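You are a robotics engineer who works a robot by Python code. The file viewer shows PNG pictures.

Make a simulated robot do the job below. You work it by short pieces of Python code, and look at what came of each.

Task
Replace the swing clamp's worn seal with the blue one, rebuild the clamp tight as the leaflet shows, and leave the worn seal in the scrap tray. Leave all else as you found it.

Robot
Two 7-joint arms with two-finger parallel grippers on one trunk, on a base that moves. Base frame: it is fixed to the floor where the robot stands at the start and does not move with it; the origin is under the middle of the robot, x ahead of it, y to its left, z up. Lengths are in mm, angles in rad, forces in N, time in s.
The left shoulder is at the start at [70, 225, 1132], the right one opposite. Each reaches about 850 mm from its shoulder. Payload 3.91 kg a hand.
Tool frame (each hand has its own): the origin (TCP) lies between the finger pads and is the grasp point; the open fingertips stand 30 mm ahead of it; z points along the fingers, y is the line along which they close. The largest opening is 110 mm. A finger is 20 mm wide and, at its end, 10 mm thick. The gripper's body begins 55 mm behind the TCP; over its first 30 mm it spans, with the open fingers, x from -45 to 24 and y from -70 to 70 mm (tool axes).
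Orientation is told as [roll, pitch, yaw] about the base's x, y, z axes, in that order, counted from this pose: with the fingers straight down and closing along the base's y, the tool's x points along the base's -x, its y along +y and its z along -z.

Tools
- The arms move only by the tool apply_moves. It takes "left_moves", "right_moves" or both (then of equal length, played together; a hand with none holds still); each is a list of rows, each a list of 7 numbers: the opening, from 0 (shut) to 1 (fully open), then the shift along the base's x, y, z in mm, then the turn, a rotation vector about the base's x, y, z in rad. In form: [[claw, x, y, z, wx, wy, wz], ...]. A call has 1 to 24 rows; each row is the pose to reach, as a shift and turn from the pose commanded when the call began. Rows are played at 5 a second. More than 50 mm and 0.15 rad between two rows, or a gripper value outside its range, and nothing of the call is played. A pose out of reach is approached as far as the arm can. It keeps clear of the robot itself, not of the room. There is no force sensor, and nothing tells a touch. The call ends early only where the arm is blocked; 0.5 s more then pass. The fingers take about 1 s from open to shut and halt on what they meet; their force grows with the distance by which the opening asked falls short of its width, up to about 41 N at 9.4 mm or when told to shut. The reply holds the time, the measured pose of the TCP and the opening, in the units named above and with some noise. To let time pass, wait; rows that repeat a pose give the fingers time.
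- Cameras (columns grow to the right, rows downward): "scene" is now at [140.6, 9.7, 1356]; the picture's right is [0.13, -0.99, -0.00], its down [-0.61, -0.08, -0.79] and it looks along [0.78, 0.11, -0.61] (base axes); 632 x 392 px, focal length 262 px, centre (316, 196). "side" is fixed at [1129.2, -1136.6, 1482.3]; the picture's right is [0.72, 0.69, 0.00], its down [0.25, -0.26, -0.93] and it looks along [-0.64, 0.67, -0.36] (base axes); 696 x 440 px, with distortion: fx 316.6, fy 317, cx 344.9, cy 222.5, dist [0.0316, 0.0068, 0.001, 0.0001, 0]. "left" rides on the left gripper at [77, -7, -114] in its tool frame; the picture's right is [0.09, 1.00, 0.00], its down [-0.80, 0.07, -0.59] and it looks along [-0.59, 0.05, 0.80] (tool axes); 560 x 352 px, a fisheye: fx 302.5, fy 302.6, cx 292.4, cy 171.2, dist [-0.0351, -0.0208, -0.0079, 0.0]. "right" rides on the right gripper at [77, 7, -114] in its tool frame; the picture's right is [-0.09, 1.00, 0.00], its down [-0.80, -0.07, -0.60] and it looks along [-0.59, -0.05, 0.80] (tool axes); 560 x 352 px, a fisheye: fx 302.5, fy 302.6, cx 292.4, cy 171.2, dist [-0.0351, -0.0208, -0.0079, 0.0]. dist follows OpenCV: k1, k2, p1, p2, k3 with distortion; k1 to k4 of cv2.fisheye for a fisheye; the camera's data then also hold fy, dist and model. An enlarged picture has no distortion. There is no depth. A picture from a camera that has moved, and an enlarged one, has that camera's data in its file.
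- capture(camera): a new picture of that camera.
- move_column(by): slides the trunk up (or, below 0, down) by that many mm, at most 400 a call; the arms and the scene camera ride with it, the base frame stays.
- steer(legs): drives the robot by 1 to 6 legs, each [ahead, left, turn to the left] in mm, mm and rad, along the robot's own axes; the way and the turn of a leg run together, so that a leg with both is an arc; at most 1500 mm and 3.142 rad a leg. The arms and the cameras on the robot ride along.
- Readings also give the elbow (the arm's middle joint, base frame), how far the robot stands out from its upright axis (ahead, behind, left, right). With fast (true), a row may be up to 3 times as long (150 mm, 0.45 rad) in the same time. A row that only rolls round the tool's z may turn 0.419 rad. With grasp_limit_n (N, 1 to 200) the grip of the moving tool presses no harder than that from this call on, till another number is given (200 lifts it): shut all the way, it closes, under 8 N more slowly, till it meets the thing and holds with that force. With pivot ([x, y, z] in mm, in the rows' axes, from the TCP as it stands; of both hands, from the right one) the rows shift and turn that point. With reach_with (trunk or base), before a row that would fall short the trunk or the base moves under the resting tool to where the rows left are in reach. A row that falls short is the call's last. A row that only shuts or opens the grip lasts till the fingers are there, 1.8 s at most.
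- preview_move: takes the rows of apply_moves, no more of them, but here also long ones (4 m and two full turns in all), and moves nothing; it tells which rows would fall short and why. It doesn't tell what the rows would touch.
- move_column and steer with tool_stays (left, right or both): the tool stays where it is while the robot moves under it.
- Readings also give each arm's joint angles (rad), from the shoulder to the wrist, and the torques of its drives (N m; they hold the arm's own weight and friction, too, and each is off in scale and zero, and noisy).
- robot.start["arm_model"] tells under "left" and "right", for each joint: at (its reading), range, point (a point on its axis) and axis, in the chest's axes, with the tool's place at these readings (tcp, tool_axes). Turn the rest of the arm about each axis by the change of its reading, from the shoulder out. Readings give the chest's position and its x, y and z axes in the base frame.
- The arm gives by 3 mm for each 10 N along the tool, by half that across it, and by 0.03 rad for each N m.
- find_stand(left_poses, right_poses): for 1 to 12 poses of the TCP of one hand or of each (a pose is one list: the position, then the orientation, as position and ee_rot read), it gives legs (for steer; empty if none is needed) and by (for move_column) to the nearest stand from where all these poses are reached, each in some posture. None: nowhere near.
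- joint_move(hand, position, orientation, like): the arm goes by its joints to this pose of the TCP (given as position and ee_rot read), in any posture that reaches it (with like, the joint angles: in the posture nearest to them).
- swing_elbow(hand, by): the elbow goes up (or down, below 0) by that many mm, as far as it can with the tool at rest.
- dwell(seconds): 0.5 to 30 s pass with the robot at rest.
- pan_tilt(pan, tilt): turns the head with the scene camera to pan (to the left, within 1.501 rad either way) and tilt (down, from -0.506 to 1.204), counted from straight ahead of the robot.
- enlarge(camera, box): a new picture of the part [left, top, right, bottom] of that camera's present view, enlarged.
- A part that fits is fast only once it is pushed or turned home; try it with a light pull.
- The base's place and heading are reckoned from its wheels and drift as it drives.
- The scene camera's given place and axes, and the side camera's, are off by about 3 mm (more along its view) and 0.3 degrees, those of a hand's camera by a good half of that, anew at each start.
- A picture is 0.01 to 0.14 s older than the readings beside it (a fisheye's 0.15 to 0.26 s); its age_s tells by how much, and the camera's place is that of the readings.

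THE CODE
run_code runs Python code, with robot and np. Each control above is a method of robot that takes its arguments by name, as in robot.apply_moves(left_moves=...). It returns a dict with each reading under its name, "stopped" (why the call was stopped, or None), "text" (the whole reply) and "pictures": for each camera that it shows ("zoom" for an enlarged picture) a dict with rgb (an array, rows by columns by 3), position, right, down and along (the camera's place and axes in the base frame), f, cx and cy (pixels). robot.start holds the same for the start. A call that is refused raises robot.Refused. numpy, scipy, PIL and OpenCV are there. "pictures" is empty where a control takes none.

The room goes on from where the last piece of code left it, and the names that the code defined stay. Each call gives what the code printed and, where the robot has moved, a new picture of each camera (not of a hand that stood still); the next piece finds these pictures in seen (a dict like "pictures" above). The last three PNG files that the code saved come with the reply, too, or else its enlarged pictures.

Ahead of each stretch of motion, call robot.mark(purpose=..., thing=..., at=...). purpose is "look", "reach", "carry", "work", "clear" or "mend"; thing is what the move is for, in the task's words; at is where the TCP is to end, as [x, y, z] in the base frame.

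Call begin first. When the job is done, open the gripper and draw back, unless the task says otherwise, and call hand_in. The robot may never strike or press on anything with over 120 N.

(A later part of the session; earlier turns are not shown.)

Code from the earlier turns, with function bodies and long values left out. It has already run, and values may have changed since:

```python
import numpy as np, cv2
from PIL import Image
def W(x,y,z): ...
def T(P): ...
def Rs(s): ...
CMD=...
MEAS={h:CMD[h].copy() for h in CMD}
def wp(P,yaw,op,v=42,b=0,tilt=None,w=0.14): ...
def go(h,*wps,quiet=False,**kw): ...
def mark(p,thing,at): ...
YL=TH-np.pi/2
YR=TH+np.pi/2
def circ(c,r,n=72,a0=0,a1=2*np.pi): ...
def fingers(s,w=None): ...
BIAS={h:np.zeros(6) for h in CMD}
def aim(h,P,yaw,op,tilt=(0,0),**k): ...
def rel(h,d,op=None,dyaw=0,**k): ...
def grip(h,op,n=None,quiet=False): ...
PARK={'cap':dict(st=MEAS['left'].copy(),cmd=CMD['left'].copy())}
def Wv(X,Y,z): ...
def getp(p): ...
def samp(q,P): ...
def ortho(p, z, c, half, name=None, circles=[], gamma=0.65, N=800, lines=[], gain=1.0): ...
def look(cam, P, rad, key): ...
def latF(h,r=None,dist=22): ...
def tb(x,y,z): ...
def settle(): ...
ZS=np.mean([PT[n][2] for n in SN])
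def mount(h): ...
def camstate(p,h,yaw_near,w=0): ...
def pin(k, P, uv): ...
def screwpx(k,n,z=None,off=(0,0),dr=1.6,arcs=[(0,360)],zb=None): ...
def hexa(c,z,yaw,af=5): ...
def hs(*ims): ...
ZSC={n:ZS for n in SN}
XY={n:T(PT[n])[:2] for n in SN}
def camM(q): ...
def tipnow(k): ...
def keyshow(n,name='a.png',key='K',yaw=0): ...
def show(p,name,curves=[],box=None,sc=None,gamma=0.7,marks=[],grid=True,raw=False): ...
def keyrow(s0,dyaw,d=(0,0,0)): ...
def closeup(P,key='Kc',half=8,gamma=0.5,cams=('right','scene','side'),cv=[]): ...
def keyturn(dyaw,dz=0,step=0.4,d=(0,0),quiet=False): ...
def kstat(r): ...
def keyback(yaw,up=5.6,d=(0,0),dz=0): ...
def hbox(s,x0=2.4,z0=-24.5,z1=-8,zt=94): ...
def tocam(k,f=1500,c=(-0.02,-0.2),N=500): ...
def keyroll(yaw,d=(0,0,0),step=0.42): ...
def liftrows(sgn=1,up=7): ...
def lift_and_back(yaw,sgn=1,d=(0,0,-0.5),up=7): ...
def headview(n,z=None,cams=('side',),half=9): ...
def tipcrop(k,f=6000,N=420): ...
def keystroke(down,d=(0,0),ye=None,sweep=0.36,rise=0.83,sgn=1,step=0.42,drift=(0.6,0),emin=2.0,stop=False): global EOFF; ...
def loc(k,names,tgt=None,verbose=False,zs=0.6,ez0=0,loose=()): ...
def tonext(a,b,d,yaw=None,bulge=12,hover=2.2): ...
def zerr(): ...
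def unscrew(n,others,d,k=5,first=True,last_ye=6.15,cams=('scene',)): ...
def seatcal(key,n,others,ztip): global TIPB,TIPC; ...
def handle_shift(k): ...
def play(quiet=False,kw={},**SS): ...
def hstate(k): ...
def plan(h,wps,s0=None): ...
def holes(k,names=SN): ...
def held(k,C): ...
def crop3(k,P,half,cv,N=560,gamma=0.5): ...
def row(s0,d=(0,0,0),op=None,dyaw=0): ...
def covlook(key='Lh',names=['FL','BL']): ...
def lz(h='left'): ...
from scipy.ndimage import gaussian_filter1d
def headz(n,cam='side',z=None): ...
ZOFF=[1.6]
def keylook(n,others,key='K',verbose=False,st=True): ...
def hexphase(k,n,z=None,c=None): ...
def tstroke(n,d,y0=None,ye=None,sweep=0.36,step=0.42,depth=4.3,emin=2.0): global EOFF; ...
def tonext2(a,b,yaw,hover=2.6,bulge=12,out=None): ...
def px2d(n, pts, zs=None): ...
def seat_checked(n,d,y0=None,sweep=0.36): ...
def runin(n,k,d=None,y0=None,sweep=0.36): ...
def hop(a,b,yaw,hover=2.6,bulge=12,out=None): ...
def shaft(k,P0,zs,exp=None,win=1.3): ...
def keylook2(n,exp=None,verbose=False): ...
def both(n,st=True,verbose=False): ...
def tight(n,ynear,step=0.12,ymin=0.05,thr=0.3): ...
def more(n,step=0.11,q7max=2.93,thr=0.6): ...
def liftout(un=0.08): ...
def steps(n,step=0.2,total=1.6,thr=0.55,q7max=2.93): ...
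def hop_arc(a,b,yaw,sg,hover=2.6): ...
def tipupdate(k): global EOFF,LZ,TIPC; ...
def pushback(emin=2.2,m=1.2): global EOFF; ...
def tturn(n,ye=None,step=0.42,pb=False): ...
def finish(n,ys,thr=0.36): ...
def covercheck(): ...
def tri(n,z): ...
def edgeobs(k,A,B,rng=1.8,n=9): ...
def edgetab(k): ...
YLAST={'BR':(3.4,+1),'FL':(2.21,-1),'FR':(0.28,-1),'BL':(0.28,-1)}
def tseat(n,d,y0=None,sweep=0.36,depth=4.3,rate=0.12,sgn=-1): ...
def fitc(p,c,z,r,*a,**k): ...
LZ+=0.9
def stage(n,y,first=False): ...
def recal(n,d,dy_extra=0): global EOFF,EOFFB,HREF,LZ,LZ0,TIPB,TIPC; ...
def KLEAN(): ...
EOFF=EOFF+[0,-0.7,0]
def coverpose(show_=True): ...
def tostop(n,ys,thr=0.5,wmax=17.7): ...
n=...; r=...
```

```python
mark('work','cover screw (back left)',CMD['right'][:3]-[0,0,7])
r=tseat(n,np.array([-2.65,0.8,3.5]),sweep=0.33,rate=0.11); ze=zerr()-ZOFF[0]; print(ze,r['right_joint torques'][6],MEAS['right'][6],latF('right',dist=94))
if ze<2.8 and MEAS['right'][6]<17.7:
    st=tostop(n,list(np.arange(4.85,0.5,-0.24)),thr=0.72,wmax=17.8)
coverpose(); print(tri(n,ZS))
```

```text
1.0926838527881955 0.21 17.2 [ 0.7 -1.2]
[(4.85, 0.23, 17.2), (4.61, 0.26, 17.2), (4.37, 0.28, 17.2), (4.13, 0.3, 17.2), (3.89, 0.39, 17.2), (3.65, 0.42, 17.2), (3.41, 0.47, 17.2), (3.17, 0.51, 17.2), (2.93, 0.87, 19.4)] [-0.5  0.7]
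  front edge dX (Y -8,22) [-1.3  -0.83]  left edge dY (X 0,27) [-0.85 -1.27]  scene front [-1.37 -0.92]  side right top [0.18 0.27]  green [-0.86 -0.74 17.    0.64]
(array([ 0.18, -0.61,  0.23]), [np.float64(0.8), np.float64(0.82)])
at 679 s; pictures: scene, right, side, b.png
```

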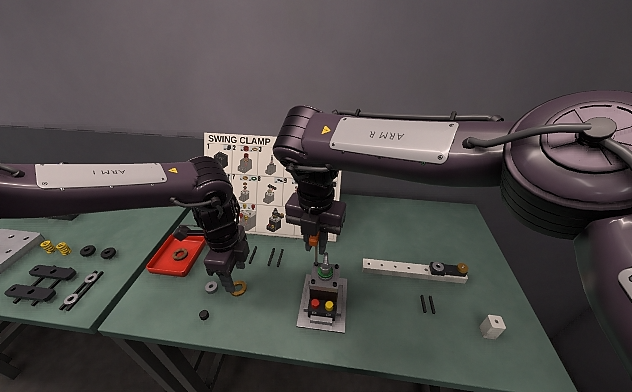

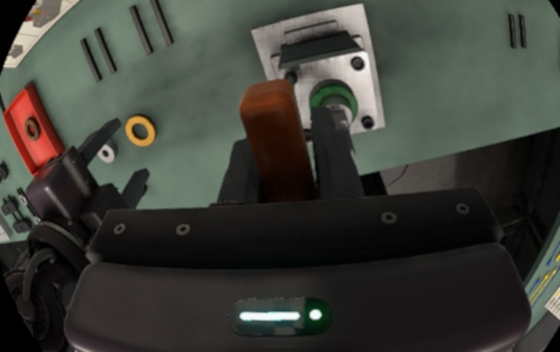

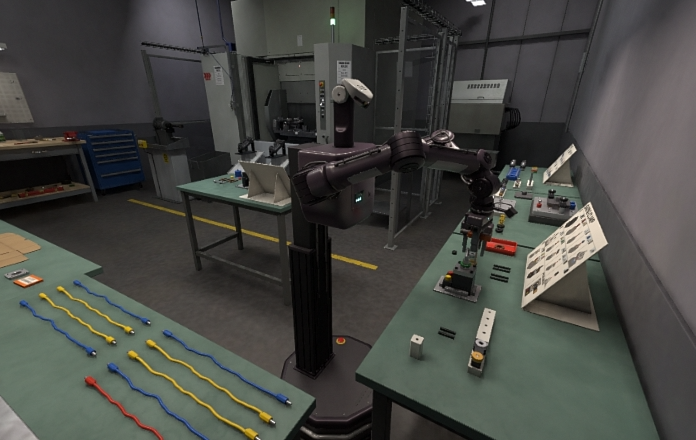

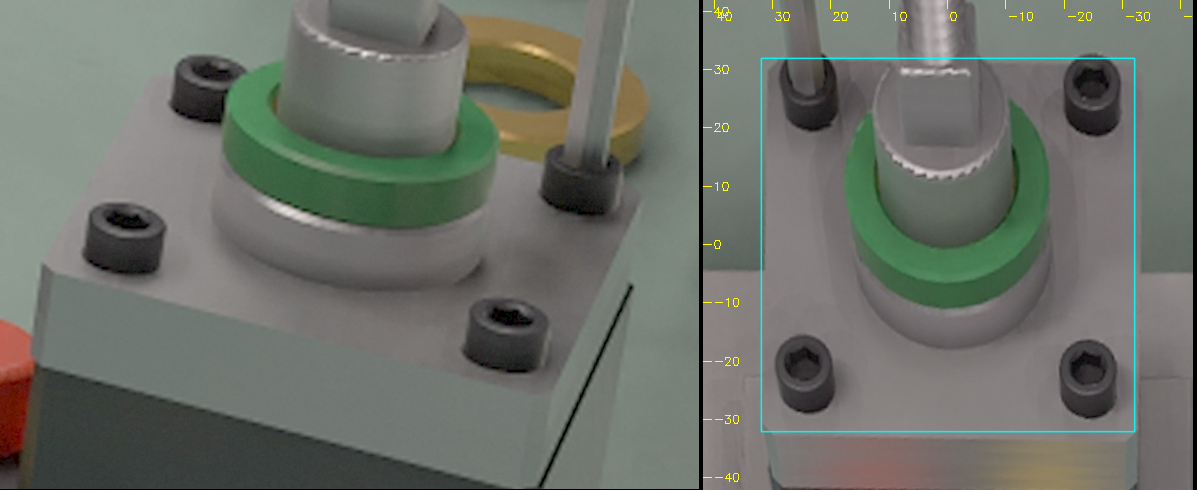

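```python
YLAST['BL']=(3.08,-1)
mark('reach','cover screw (front right) with the hex key',W(*XY['FR'],ZSC['FR']+2.6+LZ))
r=keyturn(0.16,0.3,step=0.08,quiet=True); print(r['right_joint torques'][6],MEAS['right'][6])
if liftout(0.07):
    r=play(kw=dict(fast=True),right=hop_arc('BL','FR',5.56,-1,hover=3.4)); n='FR'; d,dis=both(n,verbose=True); print(d,dis,EOFF); keyshow(n); Image.fromarray(tipcrop('K')).save('c.png')
```

```text
0.13 17.4
  lifted zerr 0.2 [-0.1 -0.1] [15.86, 4.04, 3.75, -4.97, -0.03, 0.03, -0.04]
right t 684.1 T [ -18.5   -26.42 1047.7 ] yawT 5.559 tilt [-0.004  0.001] w 17.1 | err [-2.22  1.64  1.39] [-0.001 -0.005  0.002] q [ 2.35 -0.06 -2.34  1.59 -0.73  0.75 -2.32]
  tip-socket FR [0.09 1.08 4.25] screws 4 cost 14.2 E [ 0.  -2.2 -1.9] ez0 -2.8 tipdx 2.42 handle -0.0
side [[-0.85 -0.85 -0.8  -0.78 -0.68 -0.68 -0.68 -0.8  -0.75]
 [ 4.9   4.9   4.9   5.15  5.15  5.15  5.25  5.3   5.4 ]
 [ 0.09  0.2   0.28  0.28  0.29  0.34  0.28  0.28  0.29]] head 0.22 0.96
scene [[ 1.35 -0.2  -0.2   1.5   1.52  1.45  1.42  1.47  1.37]
 [ 5.4   4.9   4.9   4.9   4.95  4.9   4.95  5.05  4.95]
 [ 0.13  0.15  0.13  0.08  0.06  0.09  0.14  0.14  0.13]] head -0.08 0.8
  fixed cams [0.6  1.65 3.41] use [0.38 1.33 3.83]
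[0.379 1.329 3.833] 0.4434250353067533 [ 7.949 -0.628  0.   ]
at 685 s; pictures: scene, right, side, a.png, c.png
```

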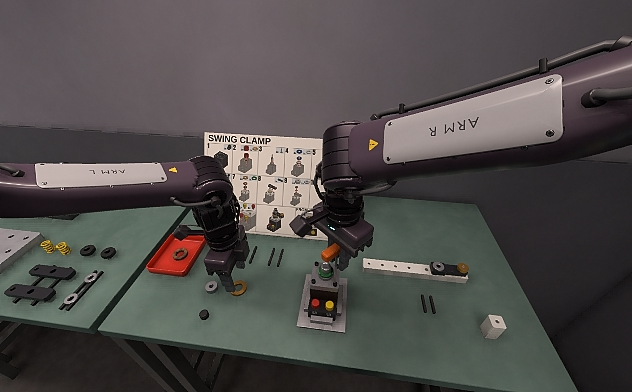

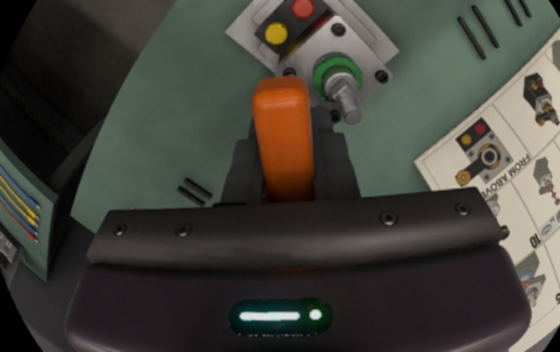

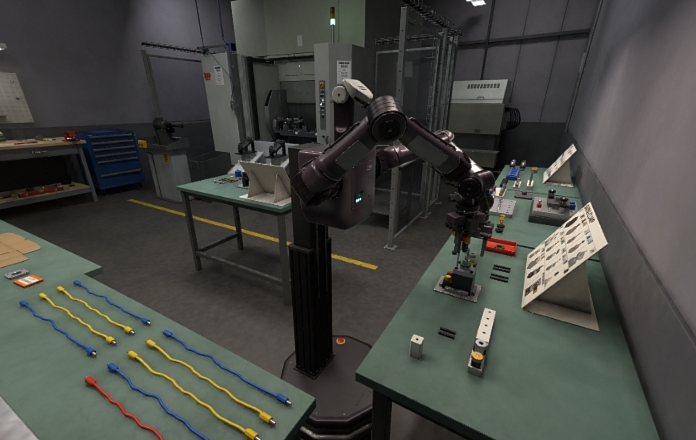

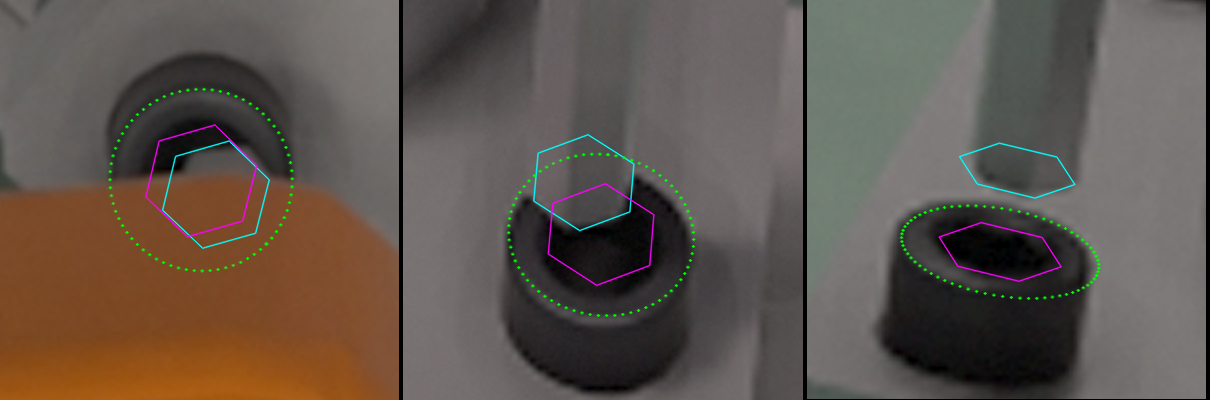

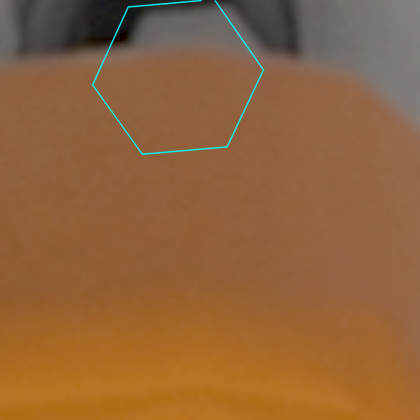

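```python
mark('work','cover screw (front right)',CMD['right'][:3]-[0,0,7])
r=tseat(n,np.array([0.55,1.55,3.9]),sweep=0.33,rate=0.11); ze=zerr()-ZOFF[0]; print(ze,r['right_joint torques'][6],MEAS['right'][6],latF('right',dist=94))
if ze<2.8 and MEAS['right'][6]<17.7:
    st=tostop(n,[4.9,4.6,4.3,4.0,3.8,3.64,3.5,3.36,3.2,3.0,2.8,2.6],thr=0.74,wmax=17.8)
coverpose(); print(tri(n,ZS))
```

```text
1.0674836152433727 0.22 17.1 [ 1.  -0.5]
[(4.9, 0.33, 17.1), (4.6, 0.32, 17.1), (4.3, 0.42, 17.1), (4.0, 0.69, 17.5), (3.8, 0.98, 21.4)] [-2.9 -0.5]
  front edge dX (Y -8,22) [nan nan]  left edge dY (X 0,27) [-0.8  -1.28]  scene front [-1.27 -0.8 ]  side right top [0.09 0.41]  green [-0.82 -0.96 17.    0.55]
(array([-0.5 ,  0.04,  0.02]), [np.float64(0.82), np.float64(0.8)])
at 689 s; pictures: scene, right, side, b.png
```

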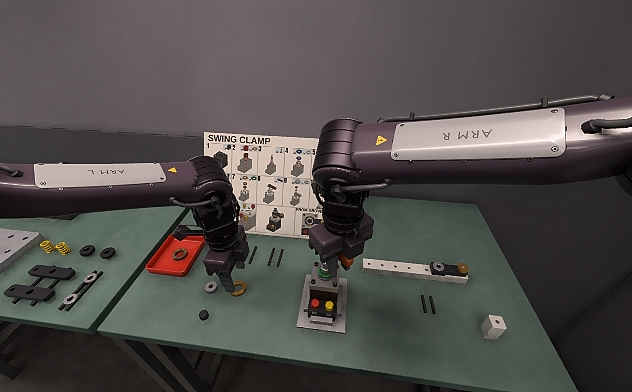

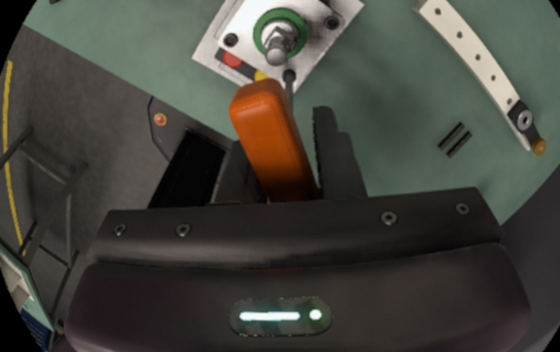

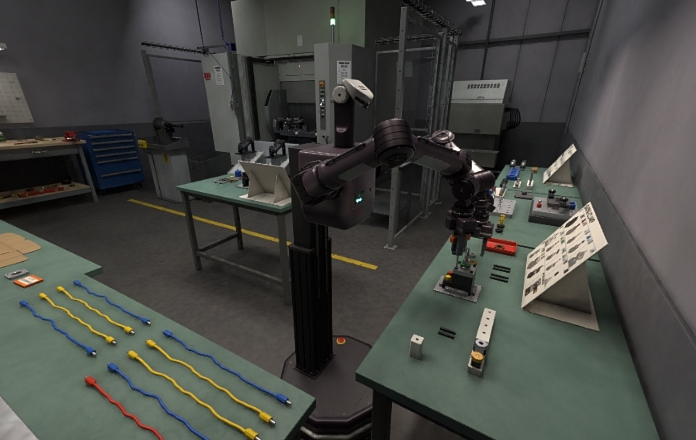

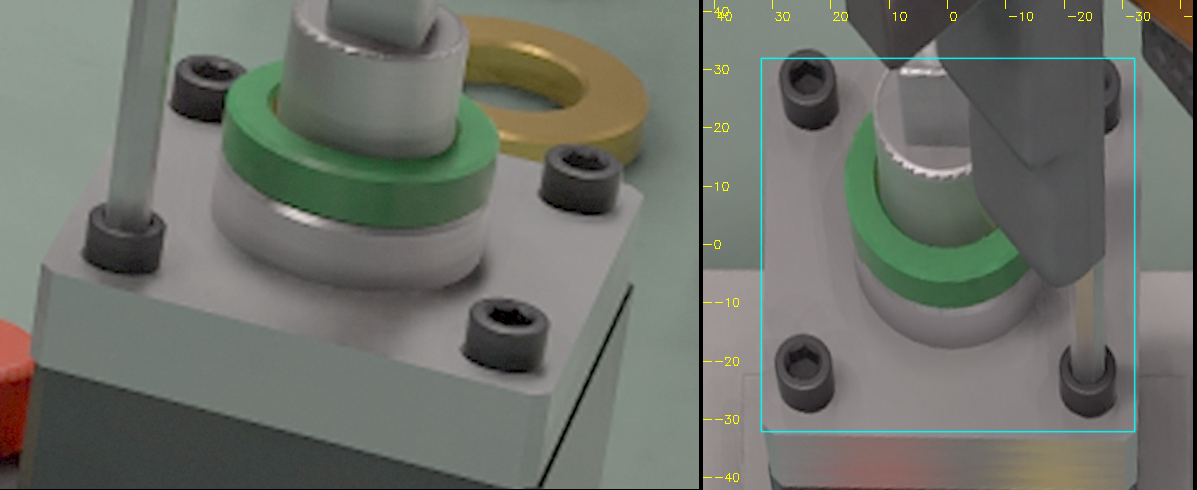

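```python
KH=np.array([-41,-370.8])
mark('carry','hex key',W(KH[0],KH[1],955))
r=keyturn(0.25,0.3,step=0.09,quiet=True); print(r['right_joint torques'][6],MEAS['right'][6])
if liftout(0.07):
    EOFF=np.array([9.,-0.6,0]); s=CMD['right'].copy(); s[3]=YR
    P=W(KH[0],KH[1],908+8+LZ)-Rs(s)@EOFF-BIAS['right'][:3]
    wps=[rel('right',(-8,-25,16),dyaw=-0.1,v=20,b=15),wp(P+tb(0,25,30),YR+0.1,None,v=42,b=25),wp(P,YR,None,v=14)]
    r=go('right',*wps); settle()
    Ph=W(KH[0],KH[1],908)
    look('right',Ph,45,'K'); look('side',Ph+[0,0,15],45,'Dk'); look('scene',Ph+[0,0,15],45,'Sk')
    for k in('Dk','Sk'):
        zs=np.arange(12,50,5); u,o=shaft(k,Ph,zs,np.zeros(2),3.5); print(k,u,o.T.round(2),np.polyfit(zs,o[:,0],1)); print('  hole',fitc(k,KH,908,4.2,dr=2).round(2))
    cv=[circ(Ph,4.2),np.array([Ph,Ph+[0,0,60]])]
    Image.fromarray(hs(crop3('K',Ph,25,cv,N=480),crop3('Sk',Ph+[0,0,8],25,cv,N=480),crop3('Dk',Ph+[0,0,8],25,cv,N=480))).save('a.png')
```

```text
0.12 17.1
  lifted zerr -1.2 [-0. -0.] [14.76, 3.63, 4.48, -4.36, -0.01, 0.01, -0.02]
right t 697.1 T [ -43.15 -359.98 1008.  ] yawT 1.564 tilt [0.007 0.002] w 17.0 | err [-1.15  1.82  1.76] [-0.007  0.006  0.003] q [ 2.18  1.   -2.23  1.83 -1.35  0.27  0.76]
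Dk [-0.967 -0.255] [[2.6  2.5  2.72 2.62 2.55 2.55 2.55 2.57]
 [5.4  5.6  5.25 5.45 5.3  5.3  5.4  5.45]
 [0.28 0.08 0.09 0.13 0.18 0.21 0.21 0.24]] [-0.001  2.621]
  hole [ -40.28 -371.16    3.62    0.8 ]
Sk [0.722 0.692] [[-3.03 -2.7  -2.65 -2.65 -2.65 -3.   -1.63 -2.05]
 [ 5.45  4.9   4.9   4.9   5.    5.    5.95  5.7 ]
 [ 0.35  0.23  0.16  0.12  0.05  0.04  0.04  0.03]] [ 0.027 -3.327]
  hole [ -42.48 -370.31    3.57    0.89]
at 698 s; pictures: scene, right, side, a.png
```

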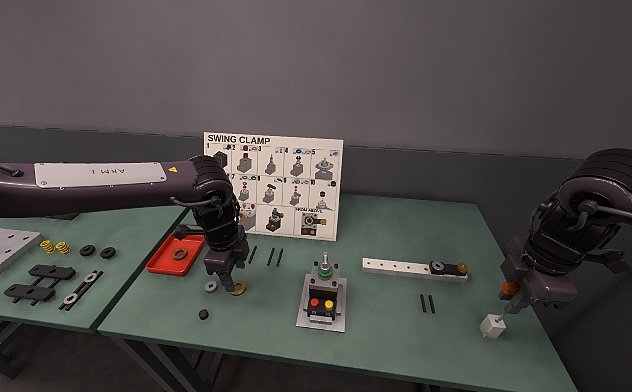

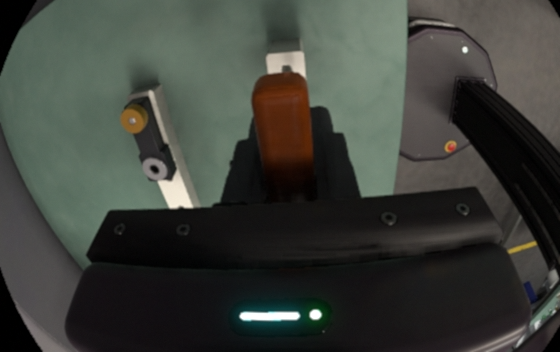

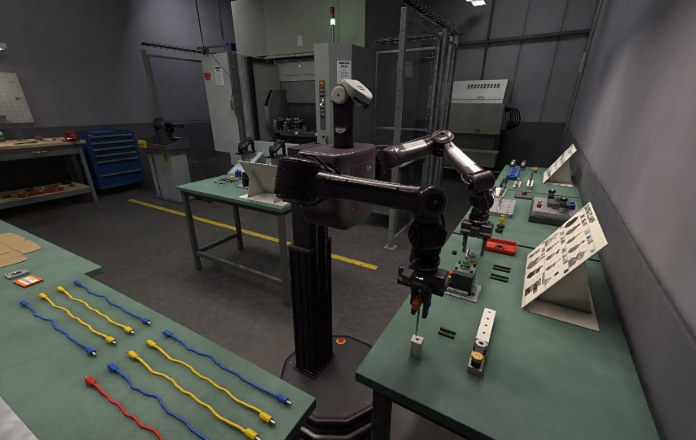

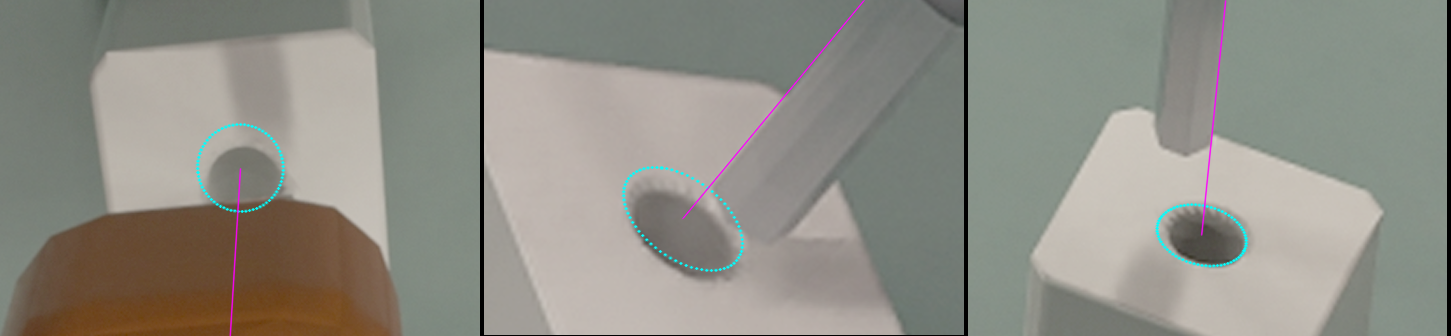

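```python
r=go('right',rel('right',(3.5,-0.8,-6),v=4)); settle()
def standlook():
    look('right',Ph,45,'K'); look('side',Ph+[0,0,15],45,'Dk'); look('scene',Ph+[0,0,15],45,'Sk'); A=[];b=[]
    for k in('Dk','Sk'):
        zs=np.arange(7,40,4); u,o=shaft(k,Ph,zs,np.zeros(2),2.2); h=fitc(k,KH,908,3.7,dr=2); print(k,u.round(2),o.T.round(2),h.round(2))
        w=o[:,2]**2; v=o[:,0]; m=v[np.argmax([(w*(np.abs(v-x)<0.25)).sum() for x in v])]; ok=np.abs(v-m)<0.3; A.append(u); b.append((v*w)[ok].sum()/w[ok].sum()-(h[:2]-KH)@u)
    d=np.linalg.solve(np.array(A),b); print('key-hole',d.round(2))
    cv=[circ(Ph,4.2),np.array([Ph,Ph+[0,0,60]])]
    Image.fromarray(hs(crop3('K',Ph,25,cv,N=480),crop3('Sk',Ph+[0,0,8],25,cv,N=480),crop3('Dk',Ph+[0,0,8],25,cv,N=480))).save('a.png'); return d
d=standlook()
```

```text
right t 698.5 T [ -40.75 -359.81 1000.6 ] yawT 1.564 tilt [0.007 0.002] w 17.0 | err [-2.25  2.79  0.36] [-0.007  0.006  0.003] q [ 2.16  0.99 -2.24  1.82 -1.33  0.26  0.76]
Dk [-0.97 -0.26] [[ 0.1   0.1  -0.35  0.1   0.07  0.05  0.05  0.02 -0.  ]
 [ 5.5   5.4   5.1   5.3   5.35  5.4   5.4   5.45  5.4 ]
 [ 0.35  0.34  0.05  0.1   0.14  0.17  0.19  0.21  0.2 ]] [ -40.28 -371.26    3.58    0.75]
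Sk [0.72 0.69] [[-0.95 -1.33 -1.3  -0.93 -0.95 -0.9  -1.05 -2.    1.77]
 [ 4.9   5.45  5.5   4.95  4.9   5.    4.9   5.9   5.95]
 [ 0.15  0.28  0.34  0.24  0.18  0.1   0.05  0.09  0.03]] [ -41.98 -370.97    4.32    0.68]
key-hole [-0.76  0.29]
at 699 s; pictures: scene, right, side, a.png
```

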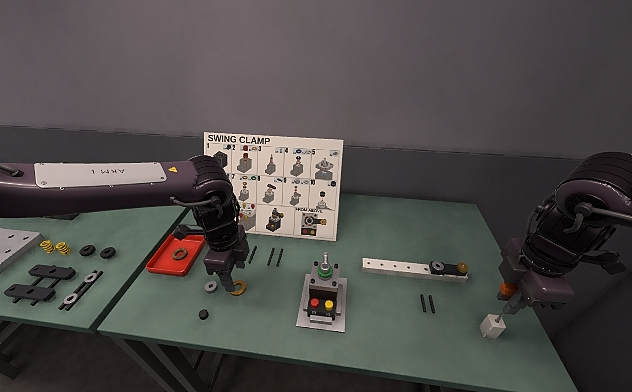

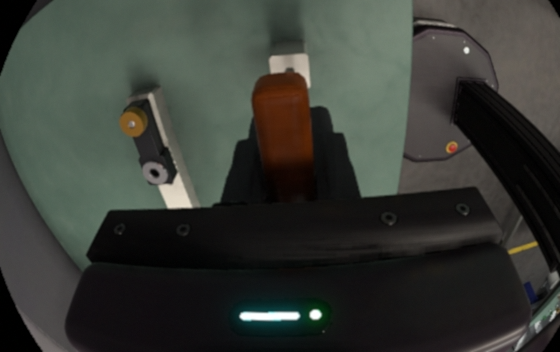

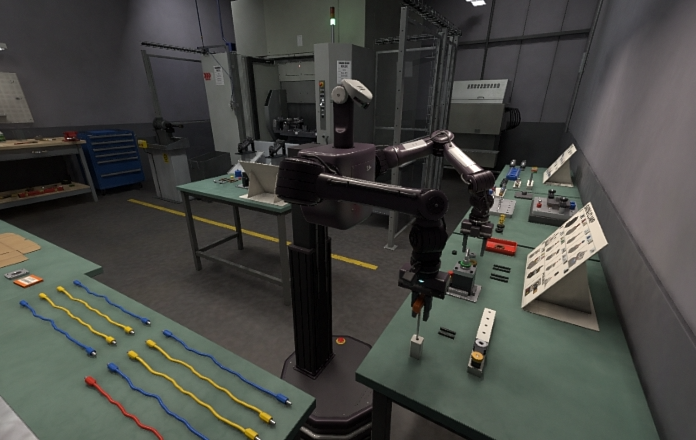

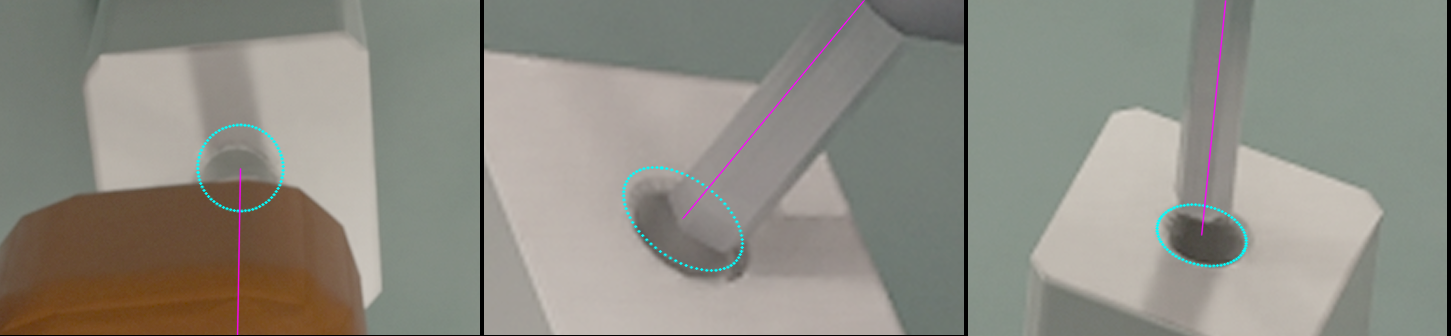

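```python
z0=zerr(); r=go('right',rel('right',(0.5,-0.2,-1.5),v=3),rel('right',(0.5,-0.2,-9),v=4)); e=zerr(); print(z0,e,latF('right',dist=90),r['right_joint torques'])
if e<z0+2:
    r=go('right',rel('right',(0,0,-34),v=9),rel('right',(0,0,-38),v=3)); e=zerr(); print(e,latF('right',dist=90),r['right_joint torques'])
settle(); look('side',W(KH[0],KH[1],925),70,'Dk2')
cv=[circ(Ph,4.2),np.array([W(KH[0],KH[1]-40,981),W(KH[0],KH[1]+40,981)])]
Image.fromarray(hs(crop3('Dk2',W(KH[0],KH[1],925),100,cv,N=640),crop3('Dkey',W(KH[0],KH[1],925),100,cv,N=640))).save('a.png')
```

```text
right t 699.9 T [ -40.73 -359.3   992.5 ] yawT 1.564 tilt [0.005 0.001] w 17.0 | err [-2.73  3.5   1.26] [-0.007  0.004  0.002] q [ 2.14  0.98 -2.24  1.81 -1.32  0.25  0.76]
0.9989264578001666 1.3642907320127051 [0.2 0.5] [12.21, -3.31, 5.91, -1.55, 0.17, 0.06, 0.02]
right t 701.3 T [ -39.55 -360.4   952.2 ] yawT 1.564 tilt [0.007 0.002] w 17.0 | err [-1.55  2.4  -1.04] [-0.007  0.006  0.003] q [ 2.06  0.97 -2.28  1.8  -1.22  0.2   0.77]
-0.7631740422542634 [0.7 0. ] [11.47, -3.66, 5.35, -1.81, 0.17, -0.13, 0.0]
at 702 s; pictures: scene, right, side, a.png
```

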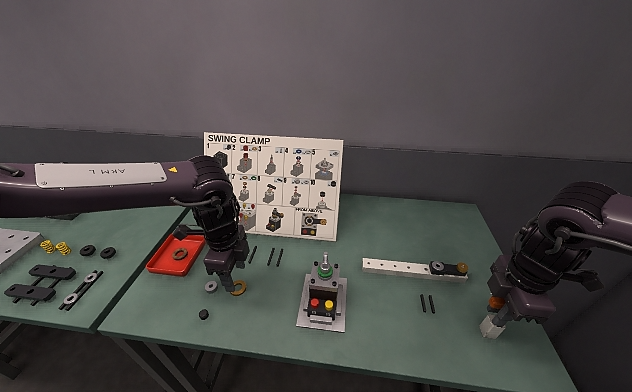

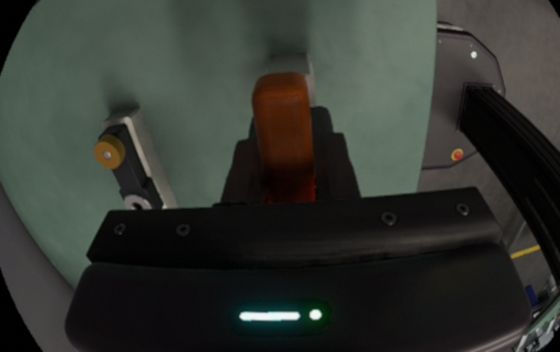

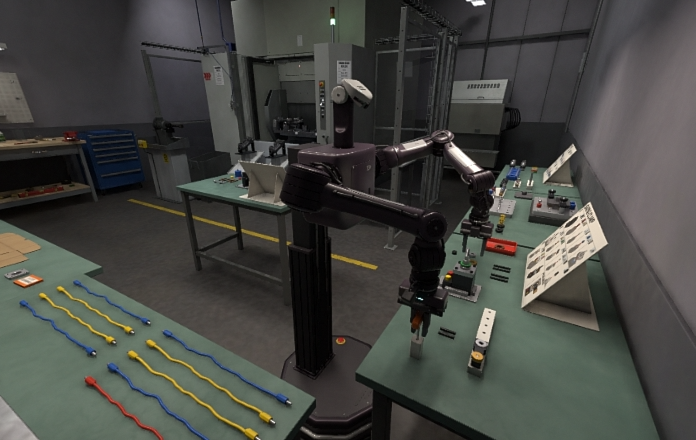

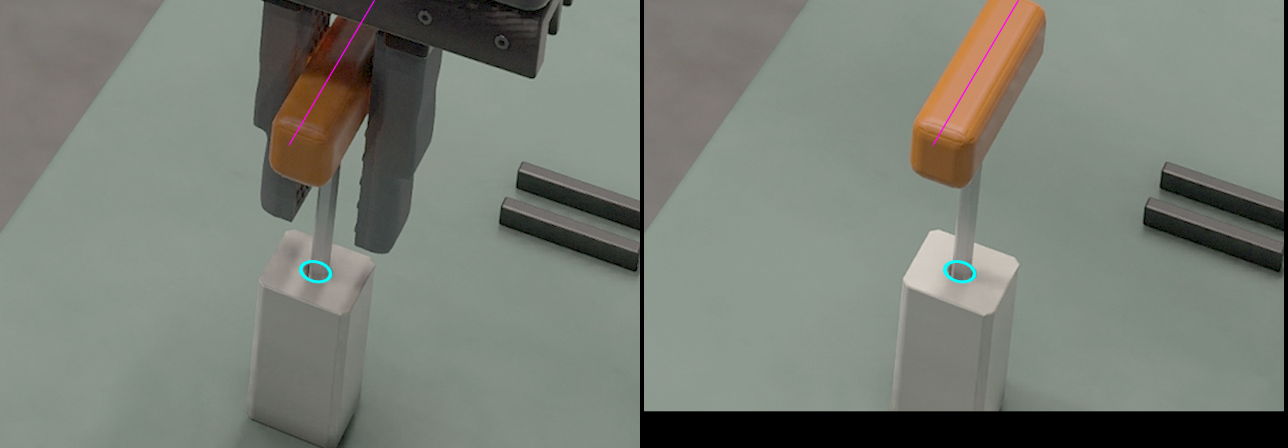

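```python
mark('clear','hex key',W(100,-286,965))
r=grip('right',46,200,quiet=True)
PA=PARK['arm']['st']; print(T(PA[:3]),T(PARK['arm']['cmd'][:3]))
r=go('right',rel('right',(0,0,85),v=30,b=14),aim('right',W(95,-288,1030),YR,46,v=42,b=35),aim('right',W(100,-286,960),YR,46,v=28))
settle(); look('side',W(KH[0],KH[1],925),100,'Dk2')
Image.fromarray(hs(crop3('Dk2',W(KH[0],KH[1],925),100,cv,N=640),crop3('Dkey',W(KH[0],KH[1],925),100,cv,N=640))).save('a.png')
look('left',W(-10.5,221,865),40,'Lb'); s=hstate('Lb'); print('left hand',T(s[:3]),T(MEAS['left'][:3]))
c1=fitc('Lb',(-10.5,221),865.3,21,dr=4); c2=fitc('Lb',c1[:2],865.3,12,dr=1.5); print(c1,c2)
ortho('Lb',865.3,c1[:2],32,'b.png',circles=[(c1[0],c1[1],21),(c1[0],c1[1],12)],N=600)
```

```text
[ 100.36 -284.71  910.7 ] [  99.7 -285.5  907.4]
right t 706.0 T [  97.26 -284.82  959.3 ] yawT 1.568 tilt [0.005 0.004] w 46.4 | err [-2.34  1.18 -0.4 ] [-0.005  0.004  0.005] q [ 1.86  0.45 -2.21  1.14 -1.2   0.44  0.7 ]
left hand [ -8.63 217.35 936.98] [ -9.6  216.76 935.7 ]
[ -8.599 220.511  20.416   0.717] [ -8.576 220.525  12.294   1.   ]
at 707 s; pictures: scene, right, side, a.png, b.png
```

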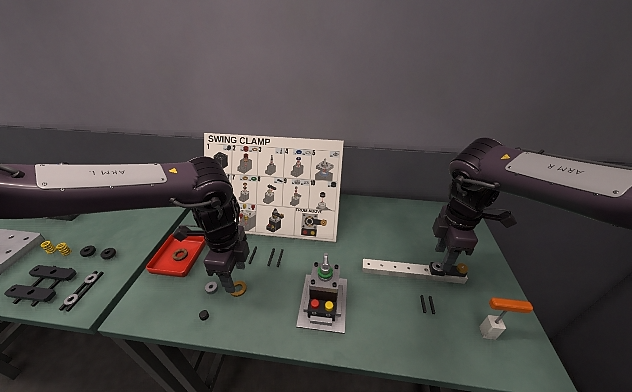

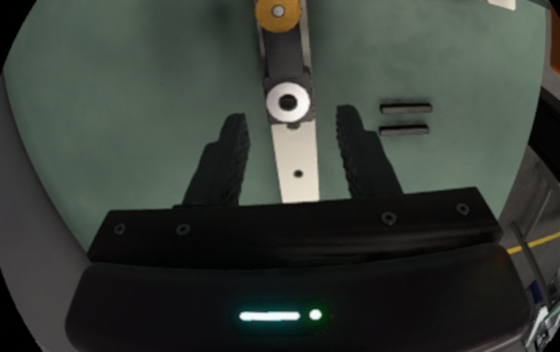

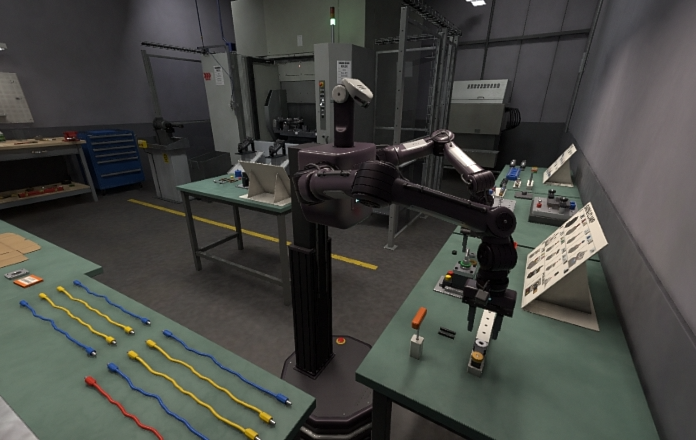

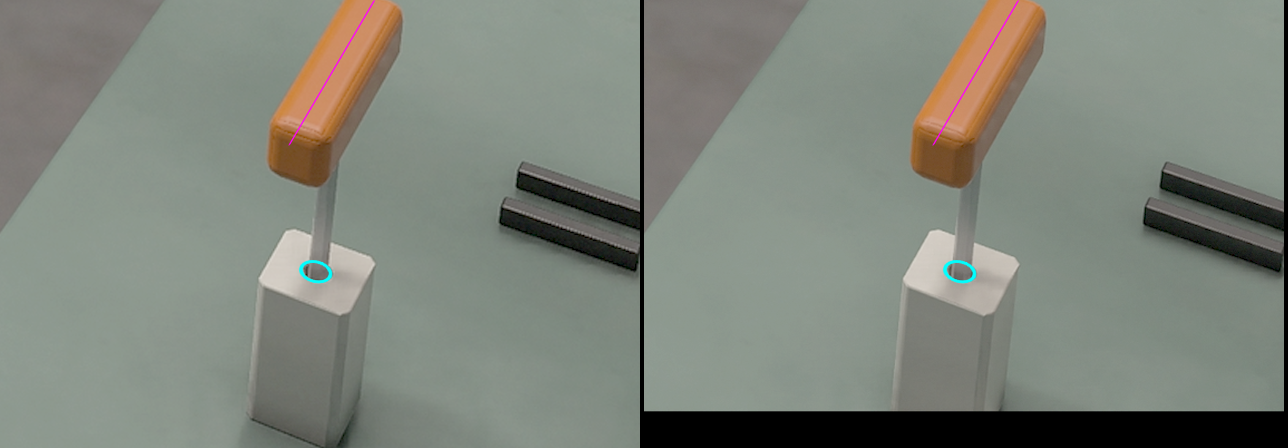

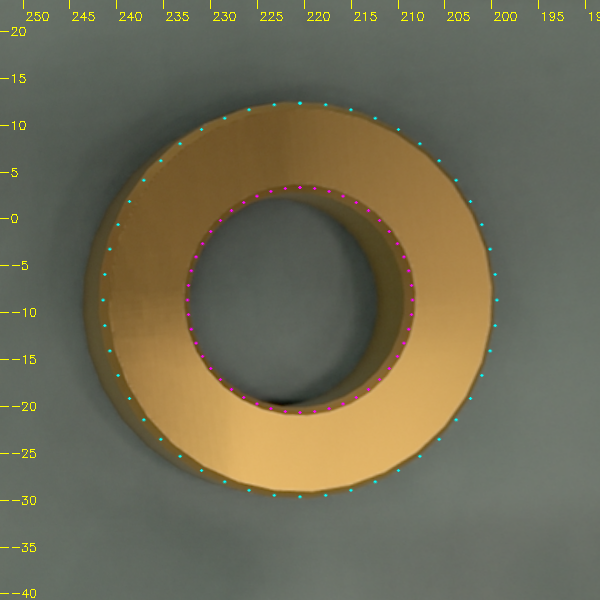

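```python
mark('reach','brass ring',W(-8.6,220.5,890))
r=go('left',rel('left',(0,3.2,-22),v=22,b=10),rel('left',(0,3.2,-46.5),v=16))
settle(); look('left',W(-8.6,220.5,865),40,'Lb'); s=hstate('Lb'); print('left hand',T(s[:3]),T(MEAS['left'][:3]))
c2=fitc('Lb',(-8.6,220.5),865.3,12.3,dr=2.5); print(c2, 'ring-hand',c2[:2]-T(s[:3])[:2],'height from size',(s[2]+114-865.3)*(12.294/c2[2]-1))
look('side',W(-8.6,220.5,870),40,'Db'); look('scene',W(-8.6,220.5,870),40,'Sb')
cv=fingers(s)+[circ(W(c2[0],c2[1],865.3),21)]
Image.fromarray(hs(crop3('Lb',W(-8.6,220.5,865),42,cv,N=500),crop3('Sb',W(-8.6,220.5,865),42,cv,N=500),crop3('Db',W(-8.6,220.5,865),42,cv,N=500))).save('a.png')
```

```text
left t 707.6 T [-11.04 222.53 890.3 ] yawT -1.570 tilt [-0.002  0.002] w 55.8 | err [-3.74  1.53  0.6 ] [ 0.004 -0.003  0.004] q [ 1.78  0.8  -2.16  1.64 -1.12  0.12  0.83]
left hand [-10.85 222.25 890.86] [-10.97 222.41 890.5 ]
[-10.057 219.864  12.355   0.925] ring-hand [ 0.793 -2.386] height from size -0.688852060862455
at 708 s; pictures: scene, left, side, a.png
```

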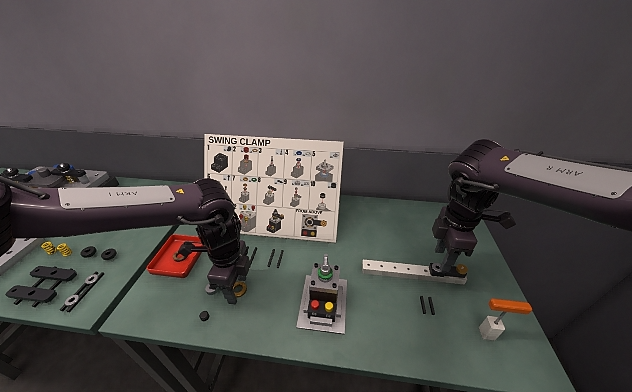

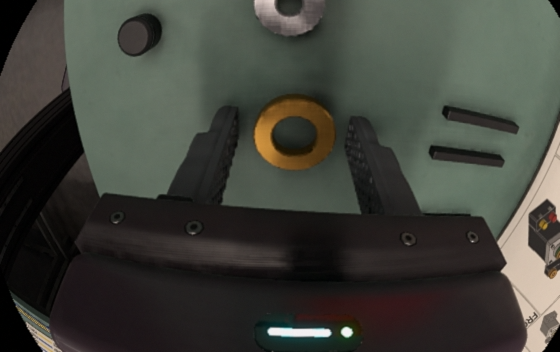

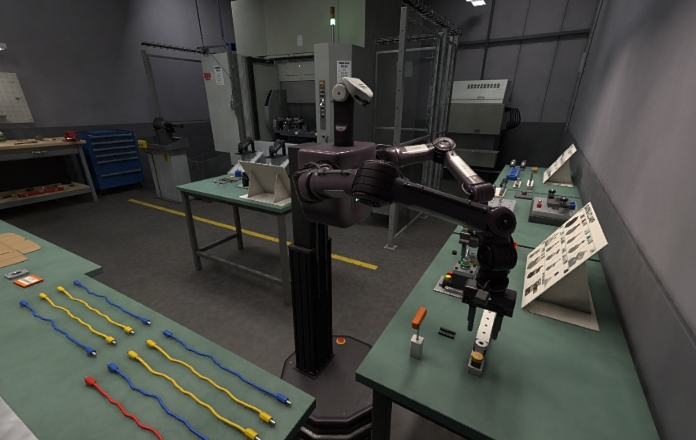

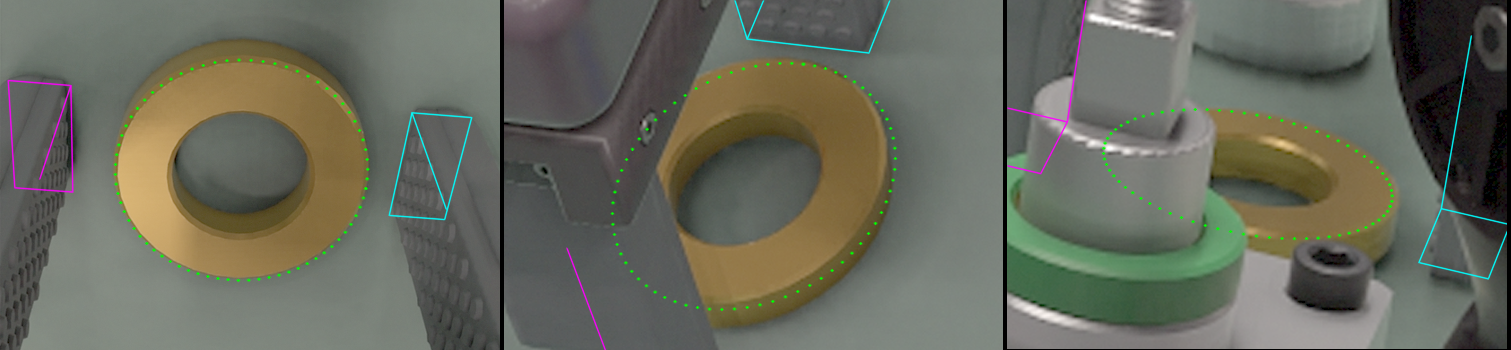

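```python
def rodpos(zs_list=((972,11.),(1008,5.)),verbose=True):
    out={}
    look('side',W(0,0,995),45,'Dr'); look('scene',W(0,0,995),45,'Sr')
    for z,rad in zs_list:
        A=[];b=[]
        for k in('Dr','Sr'):
            q=getp(k); v=-T(q['position'])[:2]; v/=np.linalg.norm(v); u=np.array([-v[1],v[0]]); t=np.arange(-rad-4,rad+4,0.05); res=[]
            for dz in np.linspace(-3,3,7):
                I=np.stack([np.sqrt(samp(q,Wv((u[0]*t)[None],(u[1]*t)[None],z+dz+e))[0]+2) for e in(-.75,-.25,.25,.75)]).mean(0); g=np.linalg.norm(gaussian_filter1d(I,4,axis=0,order=1),axis=1)
                I_,J_=np.meshgrid(np.arange(len(t)),np.arange(len(t)),indexing='ij'); M=(np.abs(t[J_]-t[I_]-2*rad)<0.8)&(np.abs(t[I_]+t[J_])<5); G=np.where(M,g[I_]*g[J_],0); i,j=np.unravel_index(G.argmax(),G.shape); res.append(((t[i]+t[j])/2,t[j]-t[i]))
            res=np.array(res); A.append(u); b.append(np.median(res[:,0]))
            if verbose: print(k,z,res.T.round(2).tolist())
        out[z]=np.linalg.solve(np.array(A),b)
    print(out); return out
RP=rodpos()
s=row(CMD['left'],(0.6,-2.0,0),op=30); r=play(left=s[None],kw=dict(grasp_limit_n=200)); settle()
look('left',W(-10,220,865),40,'Lb'); s=hstate('Lb'); c2=fitc('Lb',(-10,220),865.3,12.3,dr=2.5); print(c2,T(s[:3])); q=getp('Lb')
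zr=865.3+(q['position'][2]-865.3)*(1-12.3/c2[2]); c2=fitc('Lb',c2[:2],zr,12.3,dr=1); print(zr,c2); CB=(W(c2[0],c2[1],zr)-q['position'])@camM(q); off=T(W(c2[0],c2[1],zr))-T(s[:3]); print('ring top - TCP',off)
if 39<MEAS['left'][6]<43:
    mark('carry','brass ring',W(0,0,997))
    BIAS['left'][:3]=np.array([-2.2,0.3,1.2]); P0=T(CMD['left'][:3])
    r=go('left',rel('left',(0,0,25),v=16,b=10),wp(W(P0[0],P0[1]-70,1062),None,None,v=42,b=60),aim('left',W(-0.5-off[0],-0.5-off[1],1060),YL,None,v=36)); settle()
    look('left',W(0,0,1010),70,'Lh'); print(loc('Lh',['FL','BL'],verbose=True),held('Lh',CB))
    g=held('Lh',CB); cv=[circ(W(*g),12.3),circ(W(*g),21),circ(W(-0.5,-0.5,1020.7),5)]
    look('side',W(0,0,1025),40,'Dh'); look('scene',W(0,0,1025),40,'Sh')
    Image.fromarray(hs(crop3('Lh',W(0,0,1010),50,cv,N=500),crop3('Sh',W(0,0,1025),36,cv,N=500),crop3('Dh',W(0,0,1025),36,cv,N=500))).save('a.png')
```

```text
Dr 972 [[0.3, 0.53, 0.38, 0.35, 0.43, 0.43, 0.38], [22.0, 22.35, 22.15, 22.2, 22.15, 22.15, 22.15]]
Sr 972 [[-0.6, -0.6, -0.57, -0.57, -0.57, -0.47, -0.42], [22.2, 22.3, 22.25, 22.15, 22.15, 21.95, 21.85]]
Dr 1008 [[1.18, 1.23, 1.18, 1.28, 1.28, 1.13, 1.13], [10.75, 10.75, 10.75, 10.75, 10.75, 10.75, 10.75]]
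Sr 1008 [[-1.15, -0.72, -0.7, -0.7, -0.7, -0.72, -1.25], [9.2, 9.85, 9.8, 9.8, 9.9, 9.95, 9.2]]
{972: array([-0.301, -0.602]), 1008: array([-1.08 , -0.816])}
left t 708.8 T [ -8.53 220.52 890.8 ] yawT -1.570 tilt [-0.003  0.003] w 40.5 | err [-1.83  1.52  1.1 ] [ 0.004 -0.004  0.005] q [ 1.78  0.79 -2.16  1.64 -1.12  0.12  0.84]
[ -8.707 220.762  12.21    0.842] [ -8.53 220.37 889.58]
864.3258345731533 [ -8.653 220.218  12.302   1.   ]
ring top - TCP [ -0.12  -0.15 -25.25]
left t 712.5 T [  -1.34    0.93 1058.6 ] yawT -1.570 tilt [-0.002  0.002] w 40.5 | err [-3.03  2.06 -0.2 ] [ 0.004 -0.003  0.004] q [ 2.09  0.24 -2.02  1.54 -1.27  0.51  1.27]
FL [-23.227  24.972   4.83    1.   ]
BL [24.973 24.21   4.83   0.958]
2 [  -1.34   -0.47 1032.33]
at 713 s; pictures: scene, left, side, a.png
```

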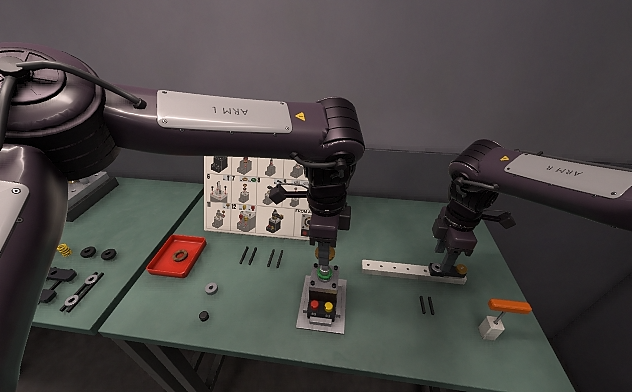

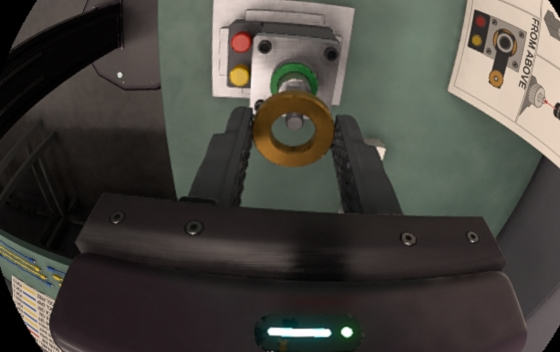

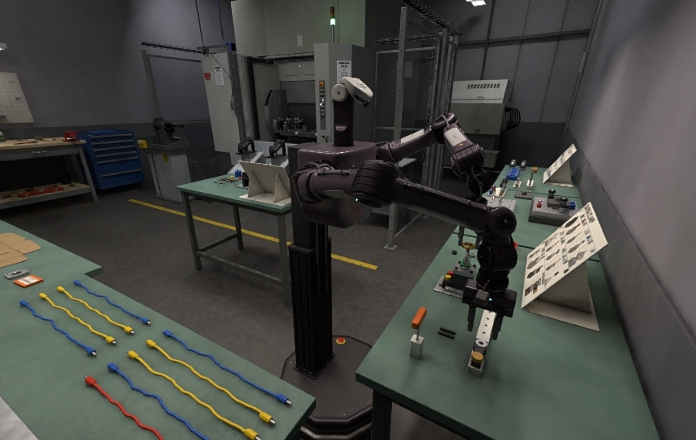

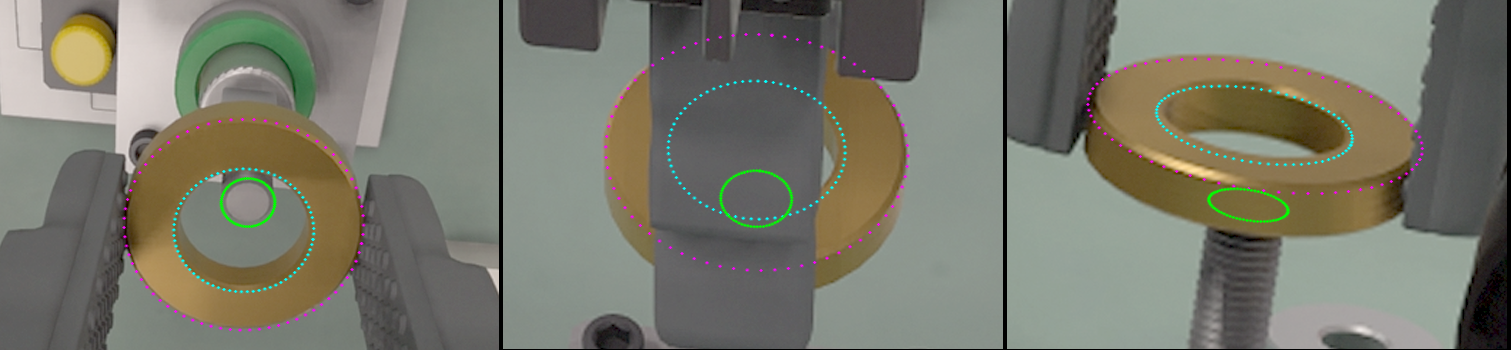

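```python
r=go('left',rel('left',(1.2,-0.2,-10),v=14,b=5),rel('left',(1.2,-0.2,-42),v=16)); settle()
def ringlook():
    z=CMD['left'][2]-27
    look('left',W(0,0,z-10),60,'Lh'); loc('Lh',['FL','BL']); g=held('Lh',CB); c=fitc('Lh',g[:2],g[2],20.5,dr=1.2); print('ring',g,c,'rod top',fitc('Lh',(-0.6,-0.6),1020.7,4.6,dr=1.2))
    cv=[circ(W(*g),12.3),circ(W(*g),21),circ(W(-0.4,-0.6,979),11)]
    look('side',W(0,0,z),40,'Dh'); look('scene',W(0,0,z),40,'Sh'); print('side',fitc('Dh',g[:2],g[2],12.3,dr=1.5),'scene',fitc('Sh',g[:2],g[2],20.7,dr=1.5,zfar=g[2]-6))
    Image.fromarray(hs(crop3('Lh',W(0,0,z),45,cv,N=500),crop3('Sh',W(0,0,z-4),36,cv,N=500),crop3('Dh',W(0,0,z-4),36,cv,N=500))).save('a.png'); return g
g=ringlook()
```

```text
left t 713.9 T [  -1.11    0.57 1017.5 ] yawT -1.570 tilt [-0.002  0.003] w 40.5 | err [-4.01  1.9   0.7 ] [ 0.004 -0.003  0.006] q [ 2.    0.23 -2.04  1.54 -1.22  0.43  1.29]
ring [ -0.71  -2.03 990.87] [-0.675 -2.132 20.424  0.692] rod top [-0.435 -0.579  3.983  0.925]
side [-0.648 -1.    11.236  0.808] scene [-1.242 -1.894 21.007  0.508]
at 714 s; pictures: scene, left, side, a.png
```

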